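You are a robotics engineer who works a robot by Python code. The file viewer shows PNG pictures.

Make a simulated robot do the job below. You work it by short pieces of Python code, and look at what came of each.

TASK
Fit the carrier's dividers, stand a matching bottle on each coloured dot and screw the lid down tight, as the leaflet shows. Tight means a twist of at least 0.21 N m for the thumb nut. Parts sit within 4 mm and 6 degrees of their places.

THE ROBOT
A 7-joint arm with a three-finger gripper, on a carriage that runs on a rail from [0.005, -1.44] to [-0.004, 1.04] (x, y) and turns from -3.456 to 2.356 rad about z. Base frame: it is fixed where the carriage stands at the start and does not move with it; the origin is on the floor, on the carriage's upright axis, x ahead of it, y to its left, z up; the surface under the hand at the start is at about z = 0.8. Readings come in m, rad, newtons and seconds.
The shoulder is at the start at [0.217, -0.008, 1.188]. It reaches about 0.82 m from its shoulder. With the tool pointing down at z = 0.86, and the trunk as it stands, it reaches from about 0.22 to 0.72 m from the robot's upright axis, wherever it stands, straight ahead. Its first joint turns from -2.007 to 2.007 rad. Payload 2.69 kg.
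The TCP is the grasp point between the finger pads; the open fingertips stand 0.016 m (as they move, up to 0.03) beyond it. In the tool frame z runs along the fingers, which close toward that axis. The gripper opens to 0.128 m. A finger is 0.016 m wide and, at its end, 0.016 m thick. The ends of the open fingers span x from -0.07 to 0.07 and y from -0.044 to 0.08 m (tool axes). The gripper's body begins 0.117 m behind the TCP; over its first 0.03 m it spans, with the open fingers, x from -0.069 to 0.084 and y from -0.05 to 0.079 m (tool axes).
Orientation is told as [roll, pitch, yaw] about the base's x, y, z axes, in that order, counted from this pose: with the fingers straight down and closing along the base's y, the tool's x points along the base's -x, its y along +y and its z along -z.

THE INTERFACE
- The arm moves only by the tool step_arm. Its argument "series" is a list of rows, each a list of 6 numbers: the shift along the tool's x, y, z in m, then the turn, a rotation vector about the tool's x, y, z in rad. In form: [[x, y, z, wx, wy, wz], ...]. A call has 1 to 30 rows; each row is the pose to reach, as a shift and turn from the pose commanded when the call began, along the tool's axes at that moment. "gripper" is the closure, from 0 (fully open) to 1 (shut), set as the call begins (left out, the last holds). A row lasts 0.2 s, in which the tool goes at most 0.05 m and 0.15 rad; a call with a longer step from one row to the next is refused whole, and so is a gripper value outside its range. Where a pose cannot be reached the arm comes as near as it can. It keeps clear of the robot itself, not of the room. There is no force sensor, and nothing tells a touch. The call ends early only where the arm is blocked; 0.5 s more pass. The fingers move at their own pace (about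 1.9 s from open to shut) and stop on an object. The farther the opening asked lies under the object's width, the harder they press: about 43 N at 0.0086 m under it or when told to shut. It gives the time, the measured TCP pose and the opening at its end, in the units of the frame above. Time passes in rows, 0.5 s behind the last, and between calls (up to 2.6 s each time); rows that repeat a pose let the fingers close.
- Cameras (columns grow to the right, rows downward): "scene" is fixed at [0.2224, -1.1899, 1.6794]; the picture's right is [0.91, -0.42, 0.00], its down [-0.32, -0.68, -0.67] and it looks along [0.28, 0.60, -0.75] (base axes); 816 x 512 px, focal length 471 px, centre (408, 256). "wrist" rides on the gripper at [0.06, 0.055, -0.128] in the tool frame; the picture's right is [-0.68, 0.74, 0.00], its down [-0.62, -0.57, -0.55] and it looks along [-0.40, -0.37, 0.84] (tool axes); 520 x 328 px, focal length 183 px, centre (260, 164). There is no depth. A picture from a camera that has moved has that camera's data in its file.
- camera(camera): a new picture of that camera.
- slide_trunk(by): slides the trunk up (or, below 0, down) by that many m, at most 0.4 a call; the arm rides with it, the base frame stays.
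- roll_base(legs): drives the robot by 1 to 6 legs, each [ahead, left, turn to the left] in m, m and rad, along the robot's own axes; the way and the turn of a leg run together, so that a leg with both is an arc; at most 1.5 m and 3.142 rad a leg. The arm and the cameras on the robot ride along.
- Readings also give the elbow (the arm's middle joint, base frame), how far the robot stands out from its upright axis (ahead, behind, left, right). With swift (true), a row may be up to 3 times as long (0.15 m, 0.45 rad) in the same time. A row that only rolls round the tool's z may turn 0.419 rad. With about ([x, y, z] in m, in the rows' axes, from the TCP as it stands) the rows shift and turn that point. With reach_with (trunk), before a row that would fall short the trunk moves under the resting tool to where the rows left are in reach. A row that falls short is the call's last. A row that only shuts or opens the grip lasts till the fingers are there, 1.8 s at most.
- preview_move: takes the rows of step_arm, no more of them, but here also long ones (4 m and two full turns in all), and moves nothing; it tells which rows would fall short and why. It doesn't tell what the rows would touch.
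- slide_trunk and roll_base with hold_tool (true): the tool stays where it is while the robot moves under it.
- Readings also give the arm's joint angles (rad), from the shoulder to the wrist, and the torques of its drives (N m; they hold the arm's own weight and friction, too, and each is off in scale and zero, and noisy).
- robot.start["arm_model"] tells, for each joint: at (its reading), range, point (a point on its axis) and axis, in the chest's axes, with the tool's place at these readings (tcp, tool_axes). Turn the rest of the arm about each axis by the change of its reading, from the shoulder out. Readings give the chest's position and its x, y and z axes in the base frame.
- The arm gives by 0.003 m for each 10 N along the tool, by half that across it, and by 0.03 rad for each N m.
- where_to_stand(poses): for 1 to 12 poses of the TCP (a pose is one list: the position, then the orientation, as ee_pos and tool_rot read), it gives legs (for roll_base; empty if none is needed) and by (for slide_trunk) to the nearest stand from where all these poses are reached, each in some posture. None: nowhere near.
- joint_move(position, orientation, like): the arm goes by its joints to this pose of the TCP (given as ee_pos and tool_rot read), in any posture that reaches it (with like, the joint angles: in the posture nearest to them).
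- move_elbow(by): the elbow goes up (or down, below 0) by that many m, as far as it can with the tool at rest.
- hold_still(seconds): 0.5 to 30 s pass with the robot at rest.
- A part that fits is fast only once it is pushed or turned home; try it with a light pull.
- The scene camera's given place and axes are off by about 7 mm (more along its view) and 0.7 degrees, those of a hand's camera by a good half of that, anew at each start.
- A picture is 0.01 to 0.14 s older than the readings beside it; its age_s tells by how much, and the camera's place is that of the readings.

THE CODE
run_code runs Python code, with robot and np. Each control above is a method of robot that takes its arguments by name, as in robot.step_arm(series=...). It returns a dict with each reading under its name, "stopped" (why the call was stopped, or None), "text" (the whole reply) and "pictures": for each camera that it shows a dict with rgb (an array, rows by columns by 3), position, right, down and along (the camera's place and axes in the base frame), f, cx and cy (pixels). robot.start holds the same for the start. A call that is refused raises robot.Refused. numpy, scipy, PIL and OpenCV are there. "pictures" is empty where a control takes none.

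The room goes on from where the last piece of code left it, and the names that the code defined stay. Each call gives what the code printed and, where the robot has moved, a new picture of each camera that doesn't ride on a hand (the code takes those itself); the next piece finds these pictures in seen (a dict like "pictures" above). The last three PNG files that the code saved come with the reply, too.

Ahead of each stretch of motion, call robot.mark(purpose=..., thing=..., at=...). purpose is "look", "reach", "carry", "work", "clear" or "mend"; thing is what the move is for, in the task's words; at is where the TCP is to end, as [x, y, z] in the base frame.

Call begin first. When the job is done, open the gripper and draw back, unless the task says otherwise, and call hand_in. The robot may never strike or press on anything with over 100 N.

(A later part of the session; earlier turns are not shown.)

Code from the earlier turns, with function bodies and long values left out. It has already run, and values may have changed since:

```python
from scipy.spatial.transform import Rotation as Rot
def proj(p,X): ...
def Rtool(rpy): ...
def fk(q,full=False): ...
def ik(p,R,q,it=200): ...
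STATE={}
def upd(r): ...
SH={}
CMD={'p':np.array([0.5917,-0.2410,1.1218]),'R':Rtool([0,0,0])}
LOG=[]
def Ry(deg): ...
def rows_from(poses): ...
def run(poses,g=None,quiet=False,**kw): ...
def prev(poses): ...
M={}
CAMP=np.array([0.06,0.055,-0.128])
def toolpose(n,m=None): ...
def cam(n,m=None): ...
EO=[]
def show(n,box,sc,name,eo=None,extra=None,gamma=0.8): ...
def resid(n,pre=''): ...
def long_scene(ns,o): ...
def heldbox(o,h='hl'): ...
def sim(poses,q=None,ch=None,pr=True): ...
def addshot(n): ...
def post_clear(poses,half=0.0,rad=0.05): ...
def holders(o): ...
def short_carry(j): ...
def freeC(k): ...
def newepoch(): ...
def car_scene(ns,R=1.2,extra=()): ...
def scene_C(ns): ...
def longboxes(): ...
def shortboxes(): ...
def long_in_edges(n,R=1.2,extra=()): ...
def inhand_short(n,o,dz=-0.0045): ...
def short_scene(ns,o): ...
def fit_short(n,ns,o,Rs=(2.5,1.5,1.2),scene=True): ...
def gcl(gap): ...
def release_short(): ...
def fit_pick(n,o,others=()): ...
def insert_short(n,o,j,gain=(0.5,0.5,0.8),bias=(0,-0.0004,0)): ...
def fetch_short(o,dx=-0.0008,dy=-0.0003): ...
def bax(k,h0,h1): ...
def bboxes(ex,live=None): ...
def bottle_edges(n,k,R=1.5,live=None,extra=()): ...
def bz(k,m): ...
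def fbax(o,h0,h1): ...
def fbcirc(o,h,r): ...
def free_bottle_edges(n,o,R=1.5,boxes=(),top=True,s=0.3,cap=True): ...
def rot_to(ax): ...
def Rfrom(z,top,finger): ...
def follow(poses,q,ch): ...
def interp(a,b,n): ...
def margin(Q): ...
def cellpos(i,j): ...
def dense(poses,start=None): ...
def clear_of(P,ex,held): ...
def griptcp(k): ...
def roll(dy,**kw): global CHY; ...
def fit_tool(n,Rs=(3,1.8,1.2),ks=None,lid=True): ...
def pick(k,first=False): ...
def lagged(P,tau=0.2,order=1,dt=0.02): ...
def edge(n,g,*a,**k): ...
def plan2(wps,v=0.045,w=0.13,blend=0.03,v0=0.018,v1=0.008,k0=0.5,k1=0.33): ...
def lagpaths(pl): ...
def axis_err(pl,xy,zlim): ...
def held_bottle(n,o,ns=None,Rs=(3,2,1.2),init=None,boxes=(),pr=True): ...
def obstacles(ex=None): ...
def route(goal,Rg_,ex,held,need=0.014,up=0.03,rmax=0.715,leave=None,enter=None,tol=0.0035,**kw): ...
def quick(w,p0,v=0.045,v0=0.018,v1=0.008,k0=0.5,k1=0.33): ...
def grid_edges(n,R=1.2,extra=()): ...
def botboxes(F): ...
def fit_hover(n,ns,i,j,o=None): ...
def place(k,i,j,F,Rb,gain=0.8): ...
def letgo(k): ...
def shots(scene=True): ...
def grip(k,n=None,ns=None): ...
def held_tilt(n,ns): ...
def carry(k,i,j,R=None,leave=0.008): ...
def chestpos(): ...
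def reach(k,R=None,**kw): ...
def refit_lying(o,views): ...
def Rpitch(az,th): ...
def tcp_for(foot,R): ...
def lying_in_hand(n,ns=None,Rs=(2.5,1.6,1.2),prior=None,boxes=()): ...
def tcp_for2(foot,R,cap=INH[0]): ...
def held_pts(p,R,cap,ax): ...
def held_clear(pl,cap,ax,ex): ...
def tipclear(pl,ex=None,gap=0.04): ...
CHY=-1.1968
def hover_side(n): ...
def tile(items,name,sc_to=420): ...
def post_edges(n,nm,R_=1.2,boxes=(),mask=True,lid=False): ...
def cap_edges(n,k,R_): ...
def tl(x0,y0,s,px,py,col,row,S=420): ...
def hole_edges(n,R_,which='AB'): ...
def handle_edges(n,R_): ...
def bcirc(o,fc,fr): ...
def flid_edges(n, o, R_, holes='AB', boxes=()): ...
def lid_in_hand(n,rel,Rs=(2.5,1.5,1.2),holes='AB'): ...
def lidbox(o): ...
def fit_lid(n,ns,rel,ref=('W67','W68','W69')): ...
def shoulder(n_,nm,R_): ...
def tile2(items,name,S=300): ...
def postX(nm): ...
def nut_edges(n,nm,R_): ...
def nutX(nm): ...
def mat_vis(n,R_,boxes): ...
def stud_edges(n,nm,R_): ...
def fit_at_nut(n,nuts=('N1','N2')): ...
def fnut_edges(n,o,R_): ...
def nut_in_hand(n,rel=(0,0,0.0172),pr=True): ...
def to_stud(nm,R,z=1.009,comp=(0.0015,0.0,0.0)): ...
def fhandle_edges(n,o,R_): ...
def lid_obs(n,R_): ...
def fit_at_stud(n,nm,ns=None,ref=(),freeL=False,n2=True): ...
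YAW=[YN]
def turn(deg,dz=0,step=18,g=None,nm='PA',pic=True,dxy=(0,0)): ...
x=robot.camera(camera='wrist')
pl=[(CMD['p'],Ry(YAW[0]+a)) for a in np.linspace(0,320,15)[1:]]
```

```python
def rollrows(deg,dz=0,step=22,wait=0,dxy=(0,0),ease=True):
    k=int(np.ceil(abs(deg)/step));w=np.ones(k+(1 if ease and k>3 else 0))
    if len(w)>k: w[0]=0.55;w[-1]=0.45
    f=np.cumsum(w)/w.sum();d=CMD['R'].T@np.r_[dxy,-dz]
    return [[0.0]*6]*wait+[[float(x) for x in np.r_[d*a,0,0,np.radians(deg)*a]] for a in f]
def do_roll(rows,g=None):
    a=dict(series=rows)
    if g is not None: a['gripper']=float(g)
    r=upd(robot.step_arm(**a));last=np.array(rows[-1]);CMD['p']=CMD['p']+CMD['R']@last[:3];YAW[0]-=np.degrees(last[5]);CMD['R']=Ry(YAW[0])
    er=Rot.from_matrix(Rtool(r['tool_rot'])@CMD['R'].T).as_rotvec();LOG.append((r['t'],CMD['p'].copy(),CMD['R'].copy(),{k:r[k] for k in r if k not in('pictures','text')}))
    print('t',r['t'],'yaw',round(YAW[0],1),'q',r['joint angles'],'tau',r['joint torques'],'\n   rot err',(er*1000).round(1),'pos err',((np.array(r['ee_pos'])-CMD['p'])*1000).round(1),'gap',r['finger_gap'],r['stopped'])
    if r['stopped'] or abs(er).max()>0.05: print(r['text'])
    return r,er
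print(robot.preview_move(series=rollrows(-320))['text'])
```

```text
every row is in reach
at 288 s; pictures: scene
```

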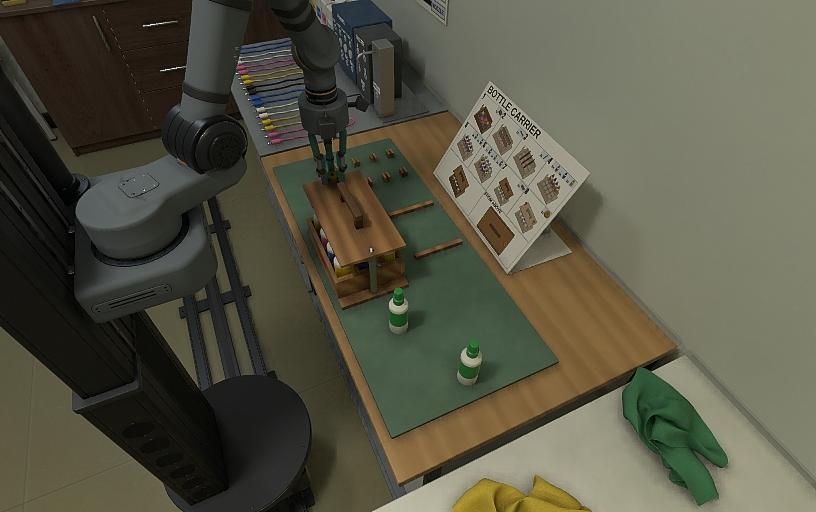

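```python
r,er=do_roll(rollrows(-320,dz=-0.0022,wait=1,dxy=(0.0003,0.0005)),g=gcl(0.040))
n,ns=shots();e,t,R=fit_at_stud(n,'PA');tile([(n,t+[0,0,-0.02],0.04),(ns,t+[0,0,-0.025],0.05),(n,t+[0,0,-0.02],0.16)],'a.png',420)
```

```text
t 292.4 yaw 188.0 q [0.195, -0.939, 0.459, 2.129, -0.162, 0.642, -2.71] tau [1.68, -0.19, -11.96, -4.59, 0.23, -0.02, -0.01] 
   rot err [-1.1  0.8  6. ] pos err [-2.7 -0.8  0.4] gap 0.0401 None
n86 top [ 0.444  -0.32    0.9804] in tool [-0.44  1.15 16.67] tilt [ 4. -3.]
tool [ 0.4443 -0.3188  0.9971] -cmd [-2.7 -0.1  0.9] rot [-0.3  1.3  6. ] stud-nutbottom [0.15 0.56 5.3 ] stud-tool [ -0.16  -0.65 -26.36]
at 292 s; pictures: scene, a.png
```

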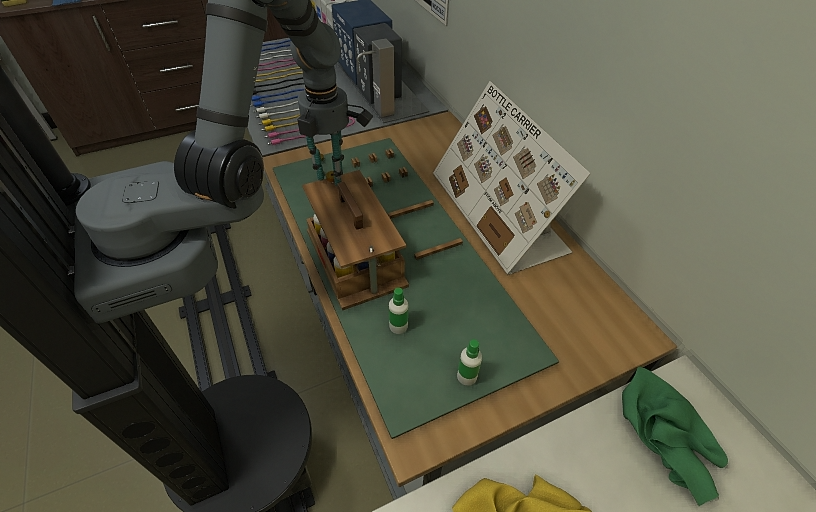

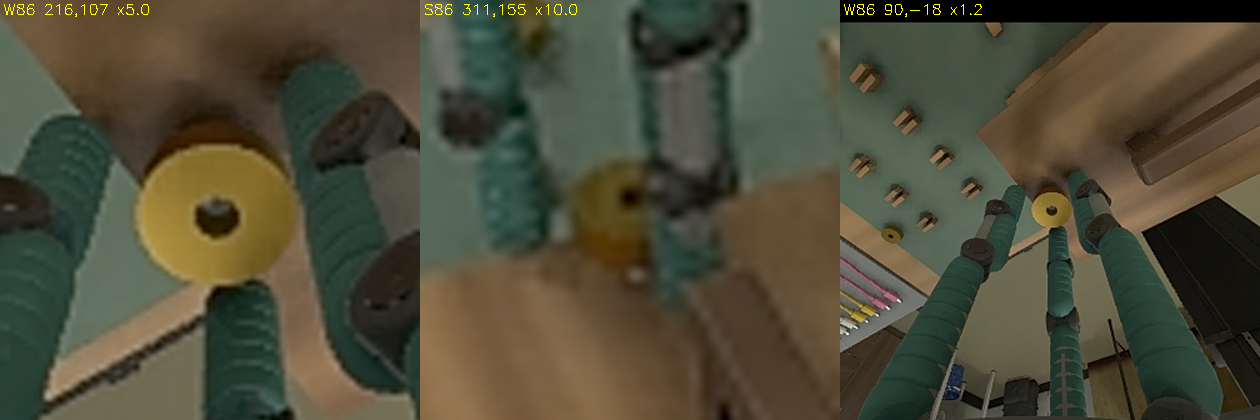

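```python
rows=rollrows(170,dz=0.0018,wait=0,step=21);d=CMD['R'].T@np.array([-0.0004,-0.0008,0])
rows=[[float(d[0]),float(d[1]),0,0,0,0]]*2+[[a[0]+float(d[0]),a[1]+float(d[1])]+a[2:] for a in rows]
r,er=do_roll([[0.0]*6]+rows[1:],g=gcl(0.026))
n,ns=shots();e,t,R=fit_at_stud(n,'PA');tile([(n,t+[0,0,-0.02],0.04),(ns,t+[0,0,-0.025],0.05),(n,t+[0,0,-0.02],0.16)],'a.png',420)
```

```text
t 295.6 yaw 18.0 q [-0.063, -0.579, 0.396, 2.264, -0.141, 0.56, 0.19] tau [-0.36, 0.27, -11.2, -5.31, 0.56, -0.57, 0.02] 
   rot err [-1.3  0.6 -4.2] pos err [-3.1 -0.4  0.8] gap 0.0292 None
n87 top [ 0.4438 -0.3199  0.9791] in tool [ 0.27  0.39 16.74] tilt [-4.  2.]
tool [ 0.4442 -0.3202  0.9959] -cmd [-2.4 -0.8  1.5] rot [-0.1  0.8 -2.3] stud-nutbottom [0.38 0.5  6.6 ] stud-tool [ -0.02   0.79 -25.13]
at 296 s; pictures: scene, a.png
```

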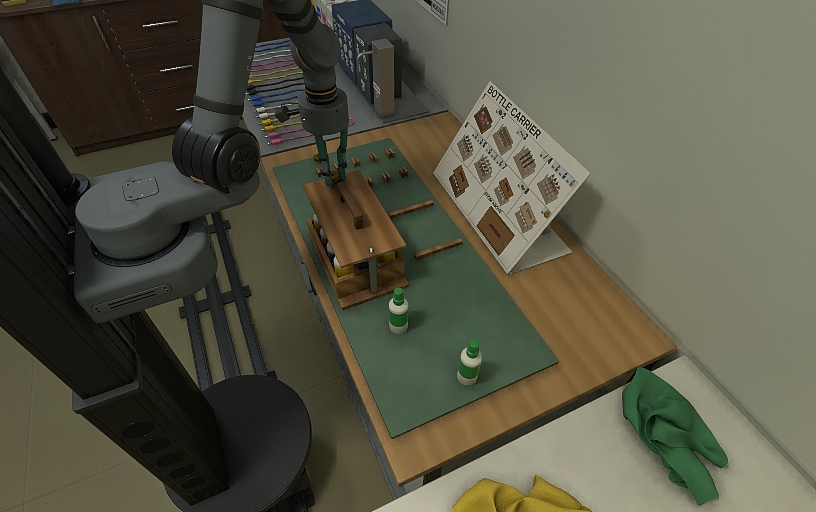

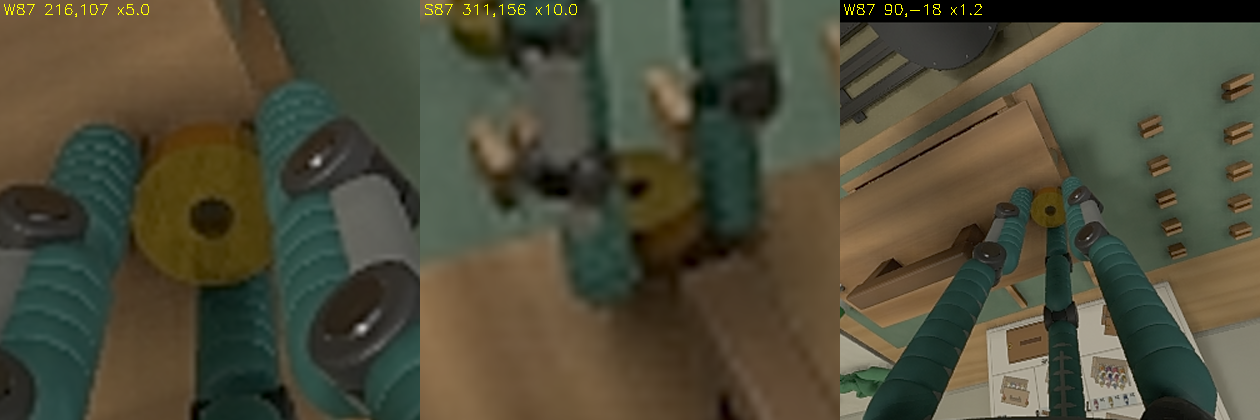

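```python
r,er=do_roll(rollrows(150,dz=0.0008,step=21))
n,ns=shots();e,t,R=fit_at_stud(n,'PA');tile([(n,t+[0,0,-0.02],0.04),(ns,t+[0,0,-0.025],0.05),(n,t+[0,0,-0.02],0.16)],'a.png',420)
```

```text
t 297.7 yaw -132.0 q [-0.374, -0.093, 0.36, 2.342, -0.112, 0.508, 2.628] tau [0.99, 0.73, -9.43, -4.11, 0.26, 0.04, -0.03] 
   rot err [8.5 0.5 2.9] pos err [-2.9 -0.2  0.9] gap 0.0292 None
n88 top [ 0.4438 -0.3201  0.9784] in tool [ 0.15  0.34 16.92] tilt [ 2. -9.]
tool [ 0.4435 -0.3202  0.9953] -cmd [-3.1 -0.7  1.7] rot [8.1 0.6 0.9] stud-nutbottom [0.34 0.62 7.36] stud-tool [  0.68   0.76 -24.56]
at 298 s; pictures: scene, a.png
```

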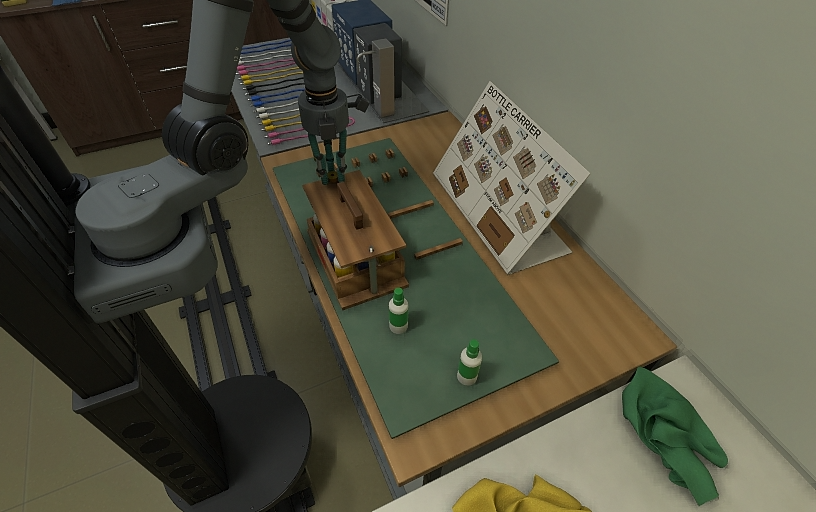

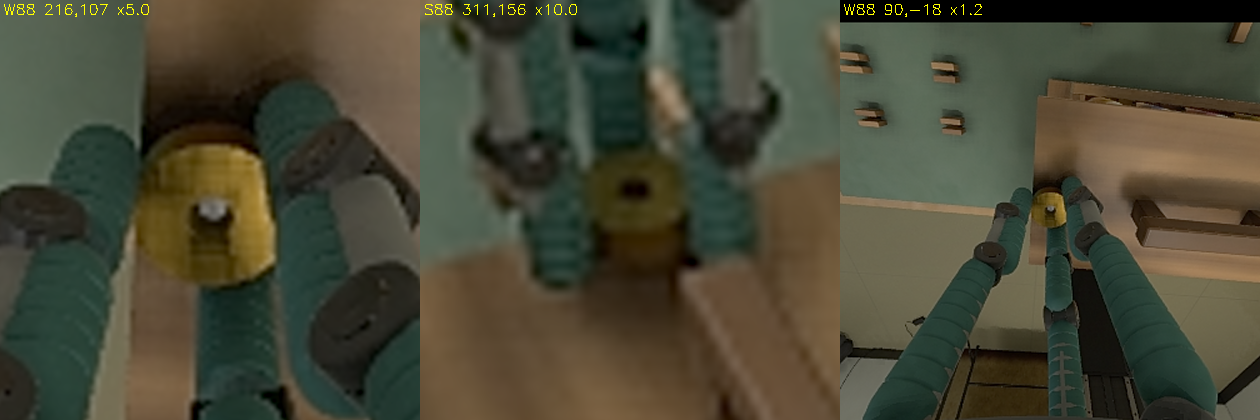

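```python
M['PAx'],M['PAy']=0.4439,-0.3200
r,er=do_roll(rollrows(-320,dz=-0.0009,wait=1),g=gcl(0.039))
n,ns=shots();e,t,R=fit_at_stud(n,'PA');assert np.abs(e[:2]).max()<0.002
r,er=do_roll(rollrows(320,dz=0.0012,wait=1,step=21),g=gcl(0.0283))
n,ns=shots();e,t,R=fit_at_stud(n,'PA');tile([(n,t+[0,0,-0.02],0.04),(ns,t+[0,0,-0.025],0.05),(n,t+[0,0,-0.02],0.16)],'a.png',420)
```

```text
t 302.0 yaw 188.0 q [0.201, -0.946, 0.464, 2.131, -0.161, 0.637, -2.705] tau [1.45, 0.47, -12.01, -4.86, 0.25, 0.07, -0.03] 
   rot err [-1.7  4.8  3. ] pos err [-2.9  0.2 -0.5] gap 0.0396 None
n89 top [ 0.4441 -0.3196  0.9788] in tool [ 0.19  0.43 16.16] tilt [11. -4.]
tool [ 0.4439 -0.3192  0.9949] -cmd [-2.7  0.2  0.4] rot [-0.9  4.8  2.6] stud-nutbottom [-0.1  -0.37  6.96] stud-tool [  0.    -0.79 -24.2 ]
t 306.2 yaw -132.0 q [-0.358, -0.117, 0.363, 2.344, -0.106, 0.501, 2.634] tau [0.5, 0.66, -10.43, -4.91, 0.26, -0.05, -0.03] 
   rot err [ 8.4  1.9 -0.1] pos err [-3.1 -0.6  0.9] gap 0.0293 None
n90 top [ 0.444  -0.32    0.9774] in tool [ 0.22  0.21 16.37] tilt [ 8. -8.]
tool [ 0.4437 -0.3202  0.9938] -cmd [-2.9 -0.8  0.5] rot [9.6 2.5 1.1] stud-nutbottom [-0.06 -0.16  8.33] stud-tool [  0.16   0.17 -23.04]
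at 306 s; pictures: scene, a.png
```

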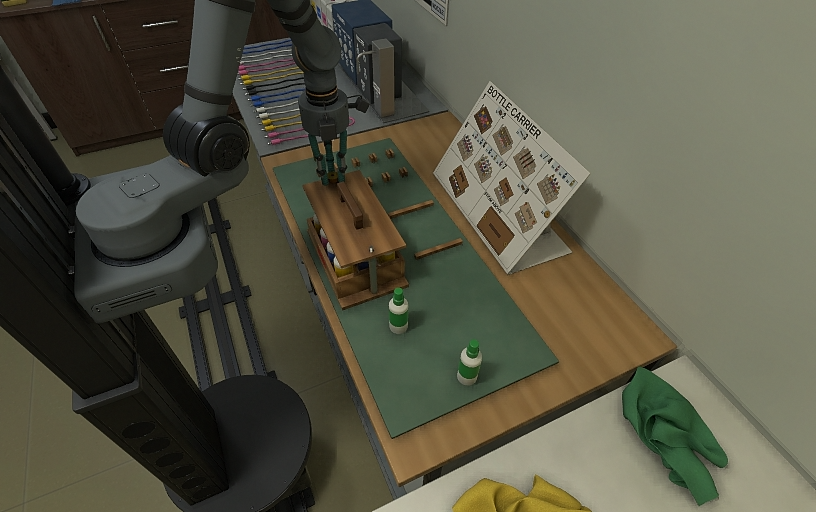

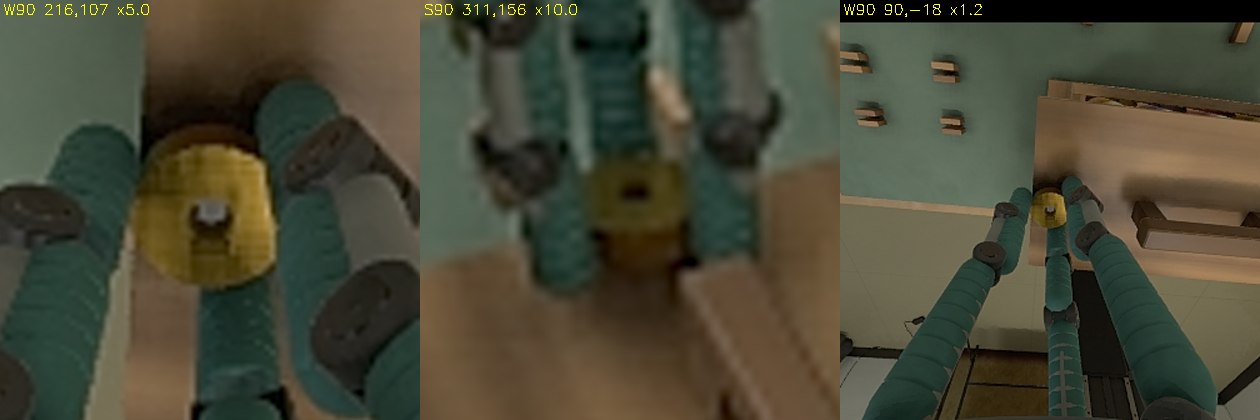

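```python
def nut_top(n):
    t,R=toolpose(n);T,Rb,rel=nut_in_hand(n,(0,0,0.0168),pr=False);z=rel[2]+(0.4*rel[0]+0.38*rel[1])/0.3044;print('   nut top',round(t[2]-z,4),'rel',round(z*1000,2));return t[2]-z
r,er=do_roll(rollrows(-320,dz=-0.0005,wait=1,dxy=(0,-0.0003)),g=gcl(0.039))
n,ns=shots();e,t,R=fit_at_stud(n,'PA');assert np.abs(e[:2]).max()<0.002
r,er=do_roll(rollrows(320,dz=0.0010,wait=1,step=21),g=gcl(0.0283))
n,ns=shots();e,t,R=fit_at_stud(n,'PA');nut_top(n);tile([(n,t+[0,0,-0.02],0.04),(ns,t+[0,0,-0.025],0.05),(n,t+[0,0,-0.02],0.16)],'a.png',420)
```

```text
t 310.7 yaw 188.0 q [0.206, -0.949, 0.464, 2.133, -0.162, 0.632, -2.7] tau [1.19, 0.27, -12.07, -4.78, 0.24, 0.04, -0.04] 
   rot err [-1.1  0.8  4. ] pos err [-2.9 -0.1  0.9] gap 0.0391 None
n91 top [ 0.4443 -0.32    0.9783] in tool [ 0.02  0.25 16.33] tilt [ 5. -2.]
tool [ 0.4443 -0.3197  0.9947] -cmd [-2.3 -0.   0.9] rot [-0.6  0.8  3.4] stud-nutbottom [-0.4  -0.01  7.4 ] stud-tool [ -0.36  -0.27 -23.92]
t 315.0 yaw -132.0 q [-0.353, -0.129, 0.367, 2.344, -0.11, 0.496, 2.651] tau [0.77, 0.87, -10.73, -3.93, 0.12, -0.15, -0.03] 
   rot err [ 6.3  1.  -4.2] pos err [-3.3 -0.7 -1. ] gap 0.0293 None
n92 top [ 0.4439 -0.3199  0.9761] in tool [ 0.27  0.2  16.98] tilt [  2. -11.]
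tool [ 0.4436 -0.3201  0.9931] -cmd [-3.  -0.4  0.3] rot [ 7.5  1.2 -4.4] stud-nutbottom [-0.01 -0.2   9.61] stud-tool [  0.28   0.11 -22.38]
   nut top 0.9755 rel 17.59
at 315 s; pictures: scene, a.png
```

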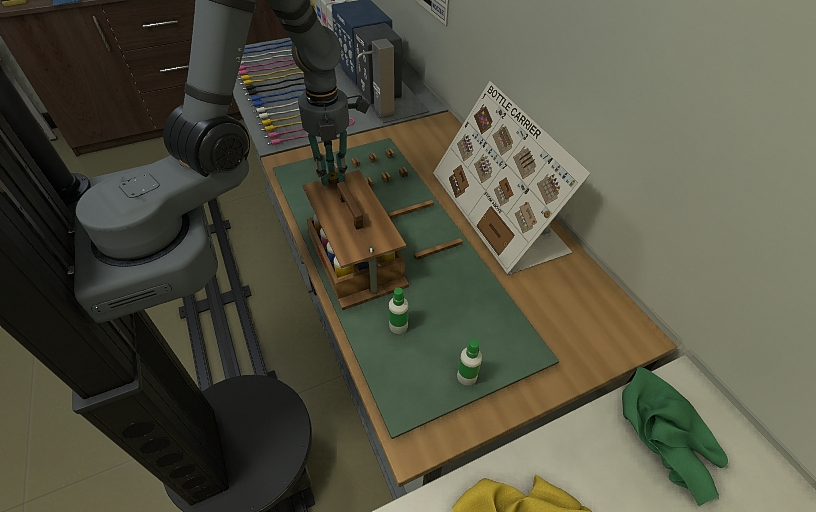

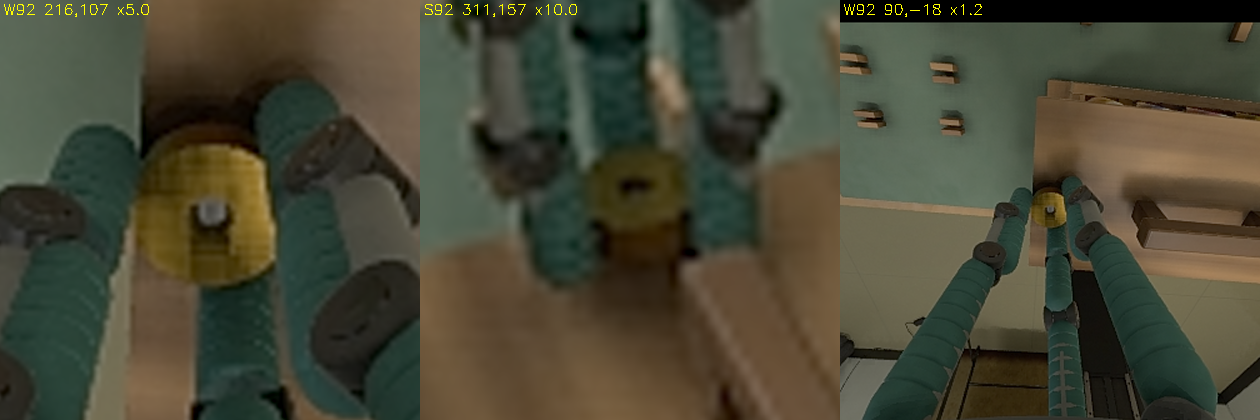

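```python
r,er=do_roll(rollrows(-320,dz=0.0,wait=1),g=gcl(0.039))
n,ns=shots();e,t,R=fit_at_stud(n,'PA');assert np.abs(e[:2]).max()<0.002
r,er=do_roll(rollrows(120,dz=0.0004,wait=1,step=20),g=gcl(0.028))
n,ns=shots();e,t,R=fit_at_stud(n,'PA');nut_top(n);tile([(n,t+[0,0,-0.02],0.04),(ns,t+[0,0,-0.025],0.05),(n,t+[0,0,-0.02],0.16)],'a.png',420)
```

```text
t 319.1 yaw 188.0 q [0.216, -0.96, 0.469, 2.131, -0.148, 0.623, -2.71] tau [0.01, 0.66, -11.66, -5.12, 0.16, 0.15, 0.01] 
   rot err [9.1 0.3 3. ] pos err [-3.  -0.4 -1. ] gap 0.0388 None
n93 top [ 0.444  -0.3199  0.9767] in tool [-0.18  0.6  16.6 ] tilt [ 6. -9.]
tool [ 0.4442 -0.3194  0.9933] -cmd [-2.4  0.3  0.5] rot [8.4 1.  3.5] stud-nutbottom [-0.14 -0.24  9.06] stud-tool [ -0.26  -0.6  -22.55]
t 321.3 yaw 68.0 q [0.056, -0.744, 0.428, 2.22, -0.133, 0.569, -0.654] tau [1.38, 1.05, -11.24, -4.9, 0.39, 0.19, -0.08] 
   rot err [ 5.8  0.9 -0.8] pos err [-3.2 -0.8 -1.1] gap 0.0293 None
n94 top [ 0.4438 -0.32    0.9763] in tool [ 0.1   0.41 16.77] tilt [-3. -7.]
tool [ 0.4442 -0.3202  0.993 ] -cmd [-2.4 -0.5  0.6] rot [6.  0.5 0. ] stud-nutbottom [ 0.1  -0.08  9.48] stud-tool [ -0.33   0.17 -22.28]
   nut top 0.9756 rel 17.4
at 321 s; pictures: scene, a.png
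```

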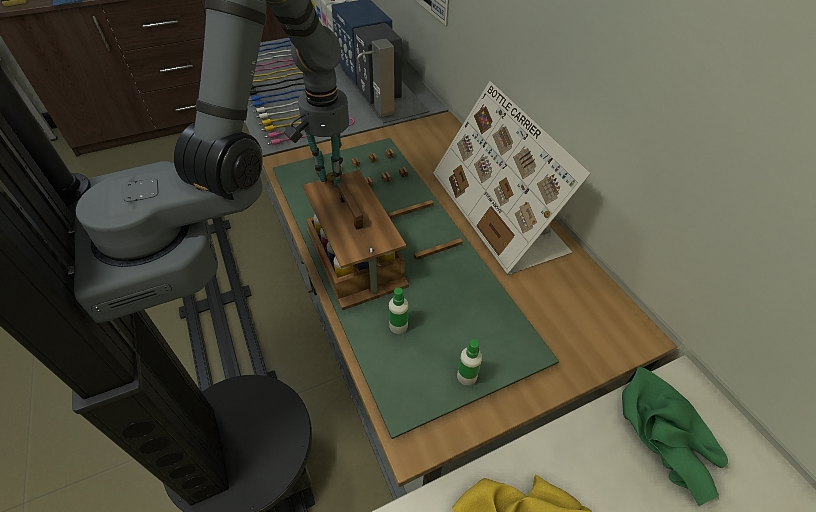

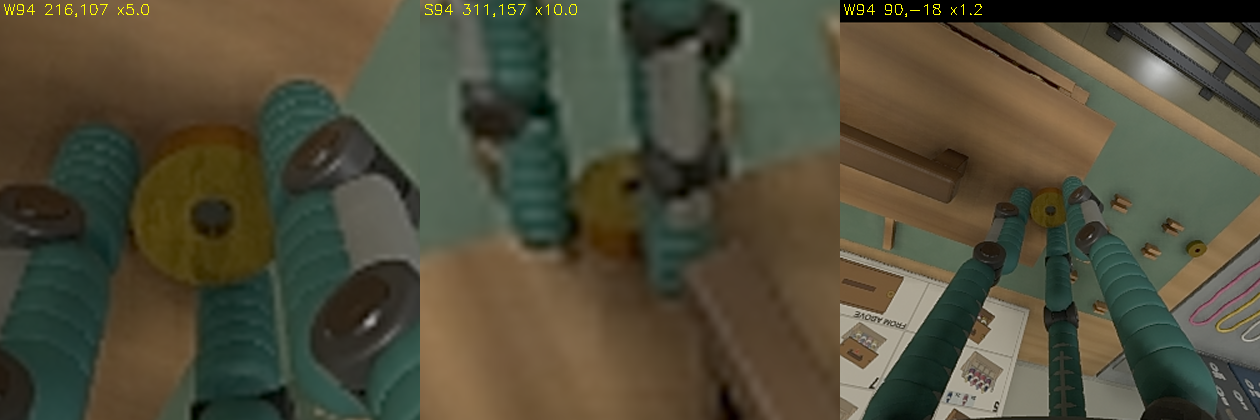

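```python
r,er=do_roll(rollrows(30,dz=0.0001,wait=1,step=10),g=gcl(0.0245))
n,ns=shots();e,t,R=fit_at_stud(n,'PA');nut_top(n);tile([(n,t+[0,0,-0.02],0.04),(ns,t+[0,0,-0.025],0.05),(n,t+[0,0,-0.02],0.16)],'a.png',420)
```

```text
t 322.7 yaw 38.0 q [0.005, -0.67, 0.415, 2.248, -0.126, 0.55, -0.152] tau [1.5, 1.62, -11.49, -4.79, -0.06, -0.1, 0.01] 
   rot err [7.2 0.5 1.8] pos err [-2.4  0.9 -0.5] gap 0.0293 None
n95 top [ 0.444  -0.3199  0.9759] in tool [ 0.19  0.51 16.6 ] tilt [-4. -7.]
tool [ 0.4444 -0.3203  0.9925] -cmd [-2.1 -0.6  0.2] rot [7.6 1.2 4.1] stud-nutbottom [-0.05 -0.21  9.78] stud-tool [ -0.55   0.32 -21.81]
   nut top 0.9751 rel 17.48
at 323 s; pictures: scene, a.png
```

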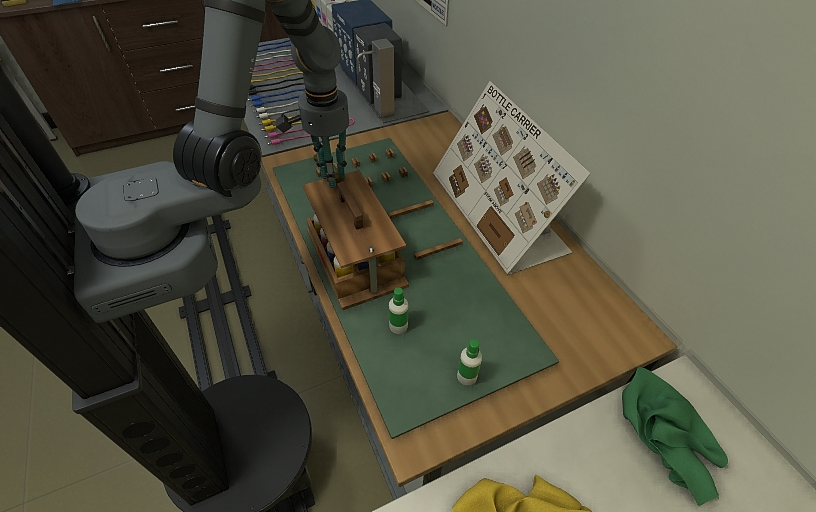

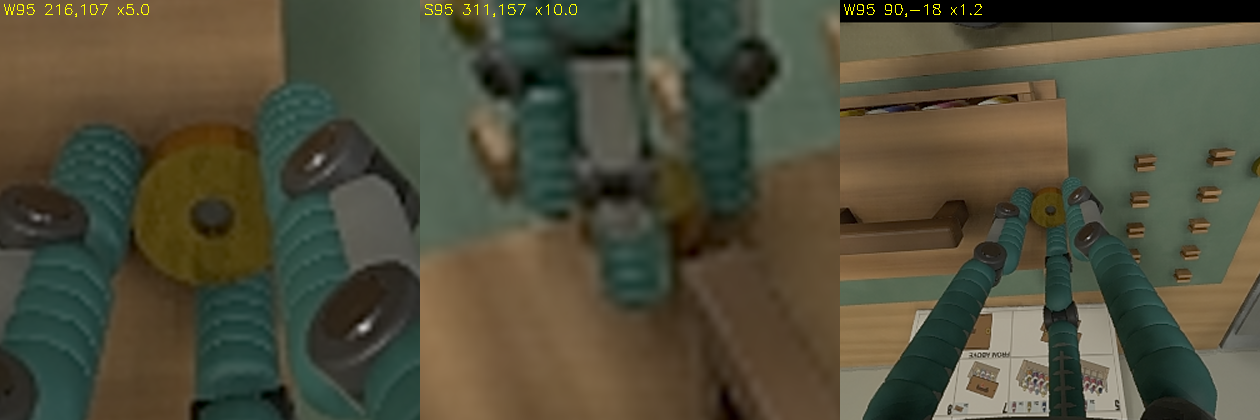

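```python
for i in range(3):
    r,er=do_roll(rollrows(45,dz=0.00015,step=15))
    if r['joint torques'][6]>0.09 or er[2]>0.008: break
n,ns=shots();e,t,R=fit_at_stud(n,'PA');nut_top(n);resid(n,'LD');tile([(n,t+[0,0,-0.02],0.04),(ns,t+[0,0,-0.025],0.05),(n,t+[0,0,-0.02],0.16)],'a.png',420)
```

```text
t 323.7 yaw -7.0 q [-0.089, -0.538, 0.4, 2.281, -0.129, 0.532, 0.595] tau [2.77, 1.75, -11.19, -5.08, 0.38, -0.04, 0.45] 
   rot err [ 1.2  1.9 13.2] pos err [-2.4  1.  -0.4] gap 0.0293 None
n96 top [ 0.4441 -0.3199  0.9762] in tool [ 0.19  0.44 16.66] tilt [-1.  2.]
tool [ 0.4443 -0.3204  0.9928] -cmd [-2.3 -0.7  0.7] rot [ 2.2  1.3 12.9] stud-nutbottom [-0.19 -0.08  9.55] stud-tool [ -0.37   0.45 -22.11]
   nut top 0.9754 rel 17.47
LDlx-1     n=107 med=-0.05 first=+0.14 last=+0.35 sd=0.41 at [140. 179.]
LDly-1     n= 24 med=-0.07 first=-0.08 last=+0.10 sd=0.11 at [128. 246.]
LDlx1      n= 36 med=-0.07 first=-0.04 last=-0.09 sd=0.05 at [228. 241.]
LDly1      n= 37 med=+0.32 first=+0.36 last=-0.10 sd=0.15 at [239. 108.]
at 324 s; pictures: scene, a.png
```

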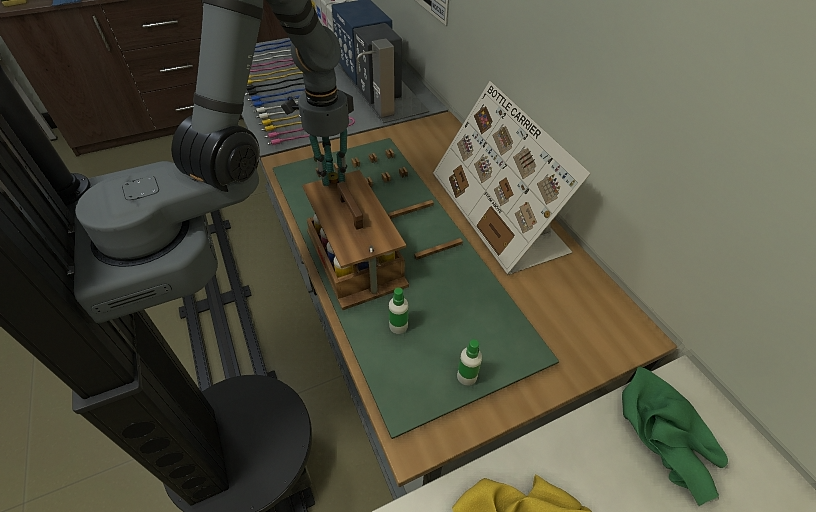

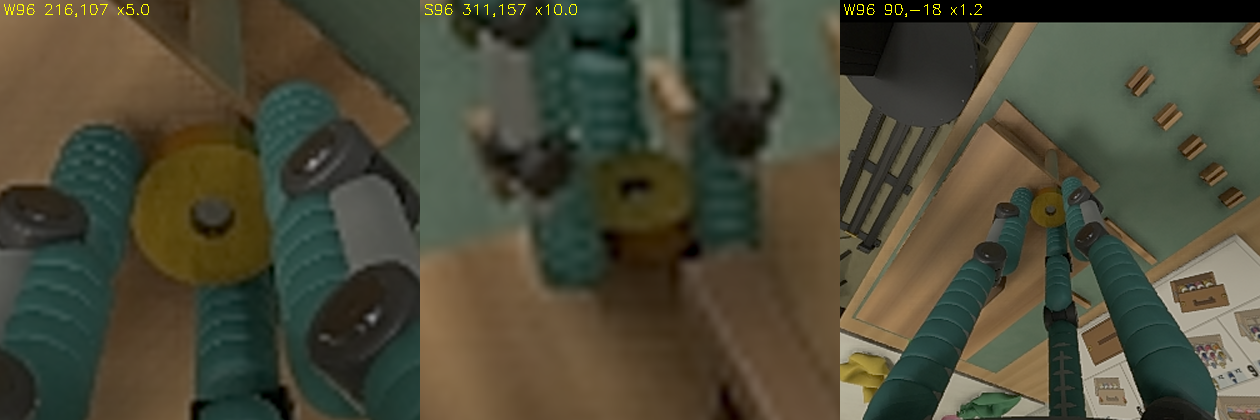

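```python
def rel_row(p,yaw): return [float(x) for x in np.r_[CMD['R'].T@(np.array(p)-CMD['p']),0,0,np.radians(YAW[0]-yaw)]]
PBc=np.array([M['PBx']+0.002,M['PBy']-0.0005])
rows=[rel_row(CMD['p']+[0,0,0.04],-7),rel_row([0.47,-0.15,1.0],100),rel_row([0.484,-0.027,0.841],165),rel_row([0.46,-0.2,1.05],165),rel_row(np.r_[PBc,1.05],155),rel_row(np.r_[PBc,0.992],155)]+[rel_row(np.r_[PBc,0.992],y) for y in np.linspace(155,-165,9)[1:]]
print(robot.preview_move(series=rows)['text'])
q=np.array(STATE['joint angles']);ch=chestpos()
for yb in (CHY,-0.3):
    ch[1]=yb;q,e=ik(np.array([0.484,-0.027,0.841])-ch,Ry(60),np.array([0,-0.5,1.0,1.5,-0.2,0.7,-0.5]),100)
    P_=[(np.array([0.484,-0.027,0.841]),Ry(y)) for y in np.linspace(60,165,6)]+[(np.array([0.484,-0.027,0.841])*(1-s)+np.r_[PBc,0.992]*s,Ry(165-25*s)) for s in np.linspace(0,1,12)]
    Q,E=follow(P_,q,ch);print(yb,Q[5].round(2),Q[-1].round(2),E)
```

```text
every row is in reach
-0.4977666666666667 [-0.46 -0.5   1.35  0.91 -0.27  1.03 -2.2 ] [ 0.77 -0.91  0.39  2.31 -0.13  0.52 -2.43] 5.708359542674986e-06
-0.3 [ 0.03 -0.84  1.05  1.72 -0.11  0.43 -2.18] [ 1.05 -0.65  0.52  2.03 -0.18  0.68 -3.  ] 0.006267507012142103
at 324 s; pictures: scene
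```

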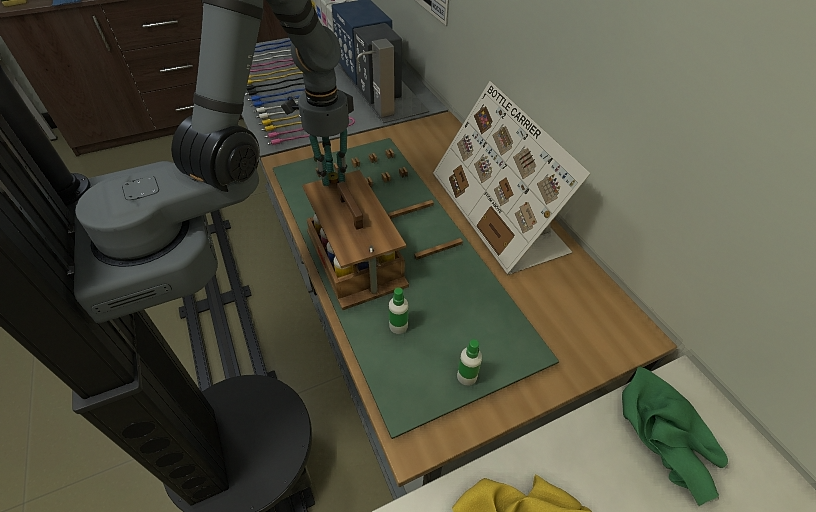

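```python
p0=CMD['p'].copy();R0=CMD['R']
robot.mark(purpose='clear',thing='thumb nut',at=list(p0+[0,0,0.03]))
r=run([(p0+[0,0,z],R0) for z in (0,0.004,0.018,0.032)],g=gcl(0.044));assert r['finger_gap']>0.04
n,ns=shots();tile([(n,[M['PAx'],M['PAy'],0.97],0.04),(ns,[M['PAx'],M['PAy'],0.97],0.05),(ns,[M['Cx'],M['Cy'],0.93],0.2)],'a.png',420)
YN=160;RN=Ry(YN);gN=np.array([M['N2x']+0.0027,M['N2y']-0.0007,0.8405])
pl=plan2([(np.array([0.455,-0.25,1.035]),Ry(35)),(np.array([0.47,-0.14,0.99]),Ry(100)),(np.r_[gN[:2]+[0,-0.02],0.93],Ry(YN-8)),(np.r_[gN[:2],0.895],RN),(gN,RN)],v=0.045,w=0.14,blend=0.025)
t=robot.preview_move(series=rows_from(pl))['text'];print(len(pl),t);assert t.startswith('every row')
robot.mark(purpose='reach',thing='thumb nut',at=list(gN))
r=run(pl)
n,ns=shots();t,R=fit_at_nut(n,('N2',));print((np.array([M['N2x'],M['N2y'],M['nz']])-t)*1000);show(n,(180,70,340,200),6,'b.png')
```

```text
t 325.4 pos [ 0.445  -0.3184  1.0245] rot [ 0.003 -0.002 -0.119] gap 0.0444 stop None
  q [-0.096 -0.529  0.304  2.241 -0.173  0.691  0.562] tau [  0.53   0.41 -10.17  -5.1    0.25   0.08  -0.05] base [0.0012, -0.5009, 0.004] chest [0.0027, -0.5, 1.2145]
  err mm [-1.6  1.3  0.4] mrad [ 2.7 -2.3  3.2]
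25 every row is in reach
t 330.8 pos [ 0.4825 -0.0296  0.8414] rot [-0.006 -0.004  2.795] gap 0.0444 stop None
  q [-0.49  -0.459  1.33   0.958 -0.257  0.991 -2.114] tau [  1.89  -0.31 -20.32  -5.95   0.38  -0.02   0.  ] base [0.0012, -0.5009, 0.004] chest [0.0025, -0.5001, 1.2145]
  err mm [-2.6 -1.8  0.9] mrad [7.  1.7 2.5]
tool [ 0.4824 -0.0281  0.8439] -cmd [-2.7 -0.4  3.4] [6.8 2.  2.8]
[ -0.0418   1.0638 -19.9076]
at 331 s; pictures: scene, a.png, b.png
```

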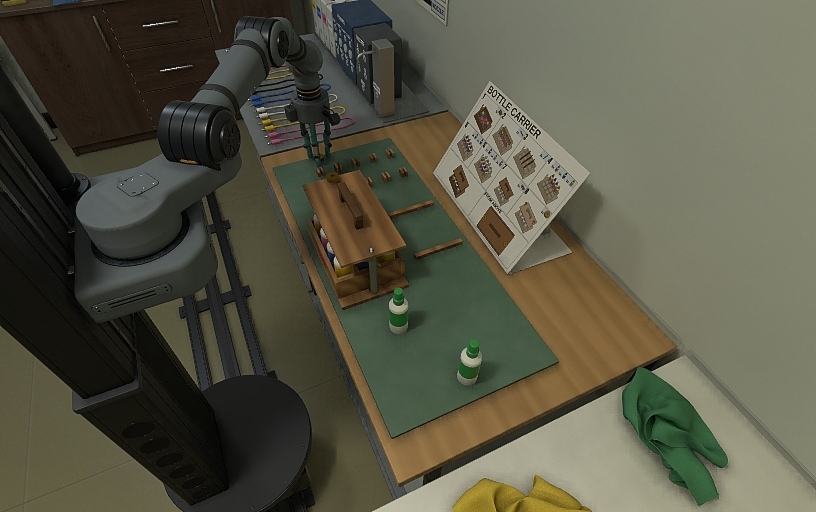

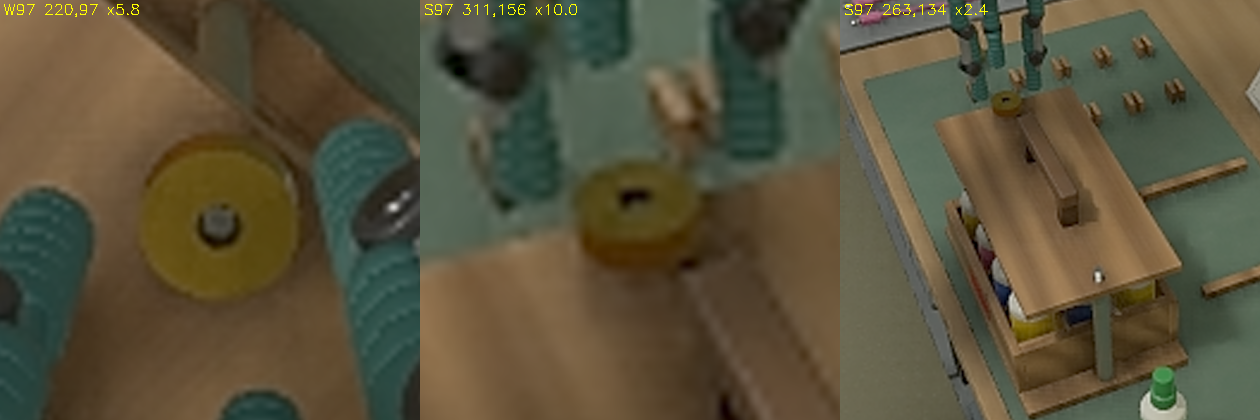

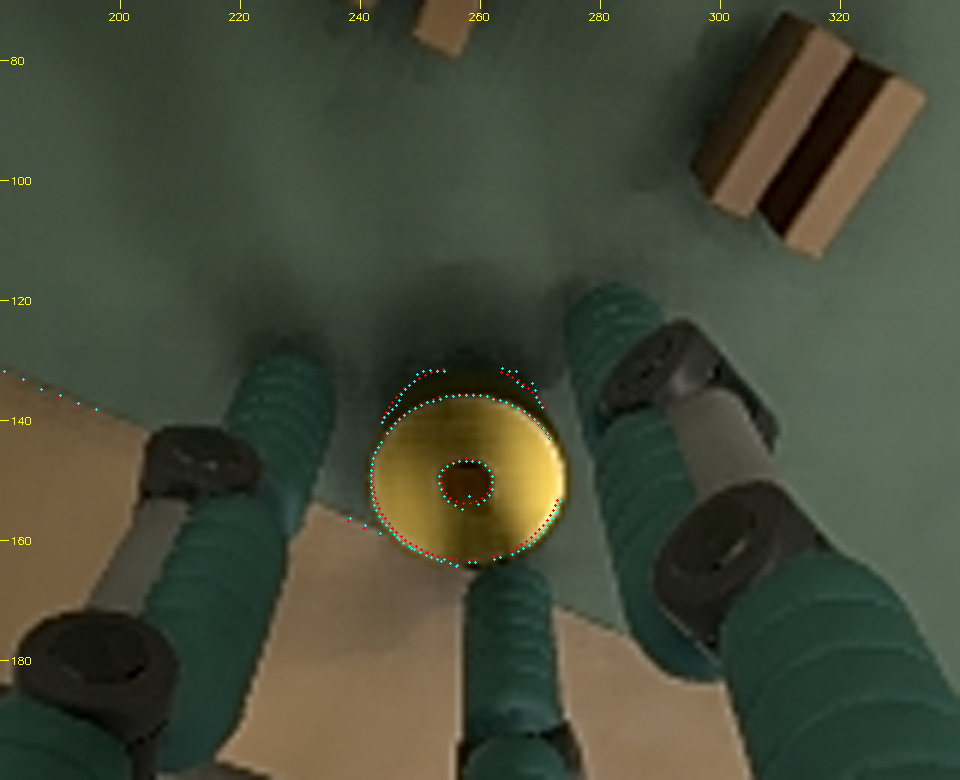

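```python
for v in ('W77','W78','W79',n):
    p=SH[v];print(v,p['ee'],p['position']-p['R']@CAMP,toolpose(v)[0])
resid(n)
print(np.array(fk(np.array(STATE['joint angles']))[0])+STATE['chest position'],[np.array(fk(np.array(l[3]['joint angles']))[0])+l[3]['chest position'] for l in LOG if 277<l[0]<279])
```

```text
W77 [ 0.4183 -0.0252  0.8536] [ 0.4177 -0.0248  0.852 ] [ 0.419  -0.0262  0.8537]
W78 [ 0.4199 -0.0259  0.8404] [ 0.4197 -0.0249  0.84  ] [ 0.4198 -0.0258  0.8415]
W79 [ 0.4192 -0.0276  0.8397] [ 0.4184 -0.0262  0.841 ] [ 0.419  -0.0272  0.84  ]
W98 [ 0.4825 -0.0296  0.8414] [ 0.4816 -0.0277  0.8418] [ 0.4824 -0.0281  0.8439]
mat1       n= 59 med=+0.45 first=+0.59 last=+0.10 sd=0.18 at [127. 109.]
mat3       n= 85 med=+0.32 first=+0.39 last=+0.21 sd=0.06 at [411. 142.]
N2top      n= 76 med=-0.23 first=+0.02 last=+0.12 sd=0.34 at [270. 160.]
N2hole     n= 23 med=-0.26 first=-0.34 last=+0.20 sd=0.45 at [262. 153.]
N2bot      n= 25 med=+0.16 first=+0.25 last=+0.23 sd=0.56 at [252. 132.]
[ 0.4839 -0.0292  0.8421] [array([ 0.4198, -0.0261,  0.8395]), array([ 0.4195, -0.0272,  0.8395])]
at 331 s; pictures: none, as the robot has not moved
```

```python
p1=CMD['p']+[0.0,0.0008,-0.0018]
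r=run([(p1,RN)]*3,g=gcl(0.027))
n,ns=shots(False);EO.clear();T,Rb,rel=nut_in_hand(n);assert 0.028<r['finger_gap']<0.031 and abs(rel[2]-0.0168)<0.0015
RB2=Ry(155)
pl=to_stud('PB',RB2,z=1.0075,comp=(0.0022,0.0003,0))
```

```text
t 331.4 pos [ 0.4809 -0.0265  0.8408] rot [-0.006 -0.004  2.795] gap 0.0285 stop None
  q [-0.494 -0.457  1.335  0.953 -0.257  0.993 -2.112] tau [  1.14   0.2  -20.08  -5.81   0.3    0.14  -0.06] base [0.0012, -0.5009, 0.004] chest [0.0026, -0.5001, 1.2145]
  err mm [-4.2  0.5  2.1] mrad [7.  1.7 2.5]
n99 top [ 0.4811 -0.0265  0.8239] in tool [ 0.17 -0.04 16.79] tilt [ -1. -11.]
low over lid 1.008 over bar 1.062
low over lid 1.008 over bar 1.053
20 every row is in reach
at 331 s; pictures: scene
```

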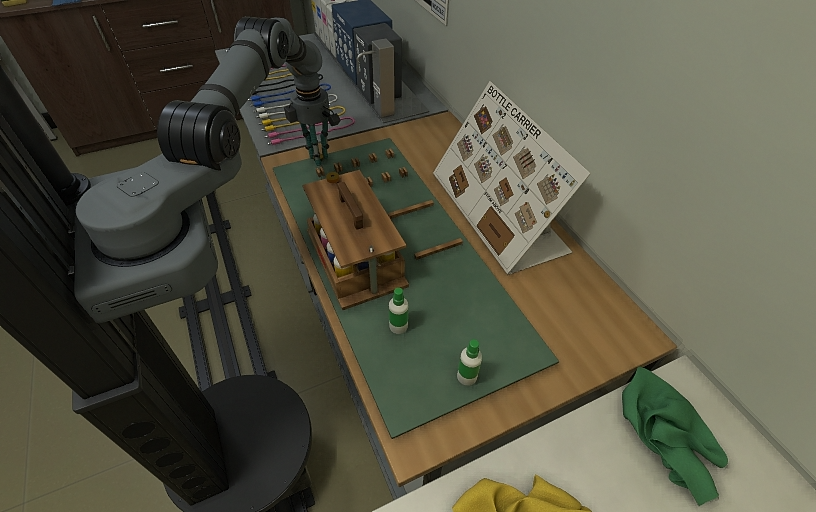

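```python
robot.mark(purpose='carry',thing='thumb nut',at=[M['PBx'],M['PBy'],1.0])
r=run(pl);YAW[0]=155
n,ns=shots()
# has the lid moved since it was set down? (scene camera, same edges in both pictures)
for v in ('S76','S97','S98'):
    EO.clear();flid_edges(v,'LD',1.2,holes='');post_edges(v,'PB',1.0,boxes=lidbox('LD'));print(v,[(tag,round(float(np.median(((proj(cam(v),f(M,cam(v)))-uv)*nr).sum(1))),2)) for nn,f,uv,nr,s,tag in EO])
e,t,R=fit_at_stud(n,'PB',n2=False);resid(n);show(n,(0,0,520,328),2,'a.png');show(ns,(340,205,410,275),12,'b.png',eo=[])
```

```text
t 335.8 pos [ 0.4434 -0.5656  1.0056] rot [ 0.    -0.003  2.707] gap 0.0285 stop None
  q [ 0.637 -0.737  0.307  2.361 -0.136  0.553 -2.749] tau [  1.47   0.39 -10.34  -4.32   0.28   0.07   0.01] base [0.0012, -0.5009, 0.004] chest [0.0028, -0.5, 1.2145]
  err mm [-2.1 -0.  -1.9] mrad [1.3 2.7 1.7]
S76 [('LDly-1', -0.1), ('LDlx1', 0.06), ('LDlx-1', 0.37), ('PBtop', 0.5), ('PBpost', 0.02), ('PBstud', -0.59), ('PBpost', -0.23), ('PBstud', 0.51)]
S97 [('LDly-1', -0.05), ('LDlx1', 0.01), ('LDlx-1', 0.57), ('PBtop', 0.31), ('PBpost', 0.0), ('PBstud', -0.57), ('PBpost', -0.27), ('PBstud', 1.08)]
S98 [('LDly-1', -0.06), ('LDlx1', 0.0), ('LDlx-1', 0.63), ('PBtop', 0.3), ('PBpost', 0.03), ('PBstud', -0.6), ('PBpost', -0.29), ('PBstud', 1.02)]
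n100 top [ 0.4443 -0.5667  0.9915] in tool [ 0.18  0.06 16.21] tilt [ 5. -7.]
tool [ 0.4442 -0.5666  1.0077] -cmd [-1.3 -1.   0.2] rot [2.2 2.8 1.8] stud-nutbottom [-0.96  0.78 -5.72] stud-tool [ -0.91   0.72 -36.93]
LDlx-1     n=  9 med=-0.19 first=-0.19 last=-0.14 sd=0.03 at [246. 262.]
LDly-1     n= 41 med=+0.01 first=+0.04 last=-0.20 sd=0.25 at [243. 117.]
LDlx1      n= 68 med=-0.12 first=-0.19 last=+0.52 sd=0.21 at [177. 181.]
LDly1      n= 20 med=-0.38 first=-0.42 last=+1.03 sd=0.55 at [222. 265.]
hfar       n= 36 med=+0.40 first=+0.62 last=+0.24 sd=0.11 at [226. 241.]
mat1       n= 27 med=+0.15 first=+0.08 last=+0.20 sd=0.34 at [145. 252.]
mat2       n= 12 med=-0.05 first=-0.07 last=-0.13 sd=0.15 at [ 95. 191.]
by-1       n= 57 med=+0.16 first=+0.15 last=+0.19 sd=0.13 at [262.  96.]
n100top    n= 20 med=-0.00 first=-0.01 last=-0.13 sd=0.10 at [260. 136.]
n100hole   n= 30 med=-0.21 first=-0.11 last=-0.14 sd=0.10 at [262. 153.]
at 336 s; pictures: scene, a.png, b.png
```

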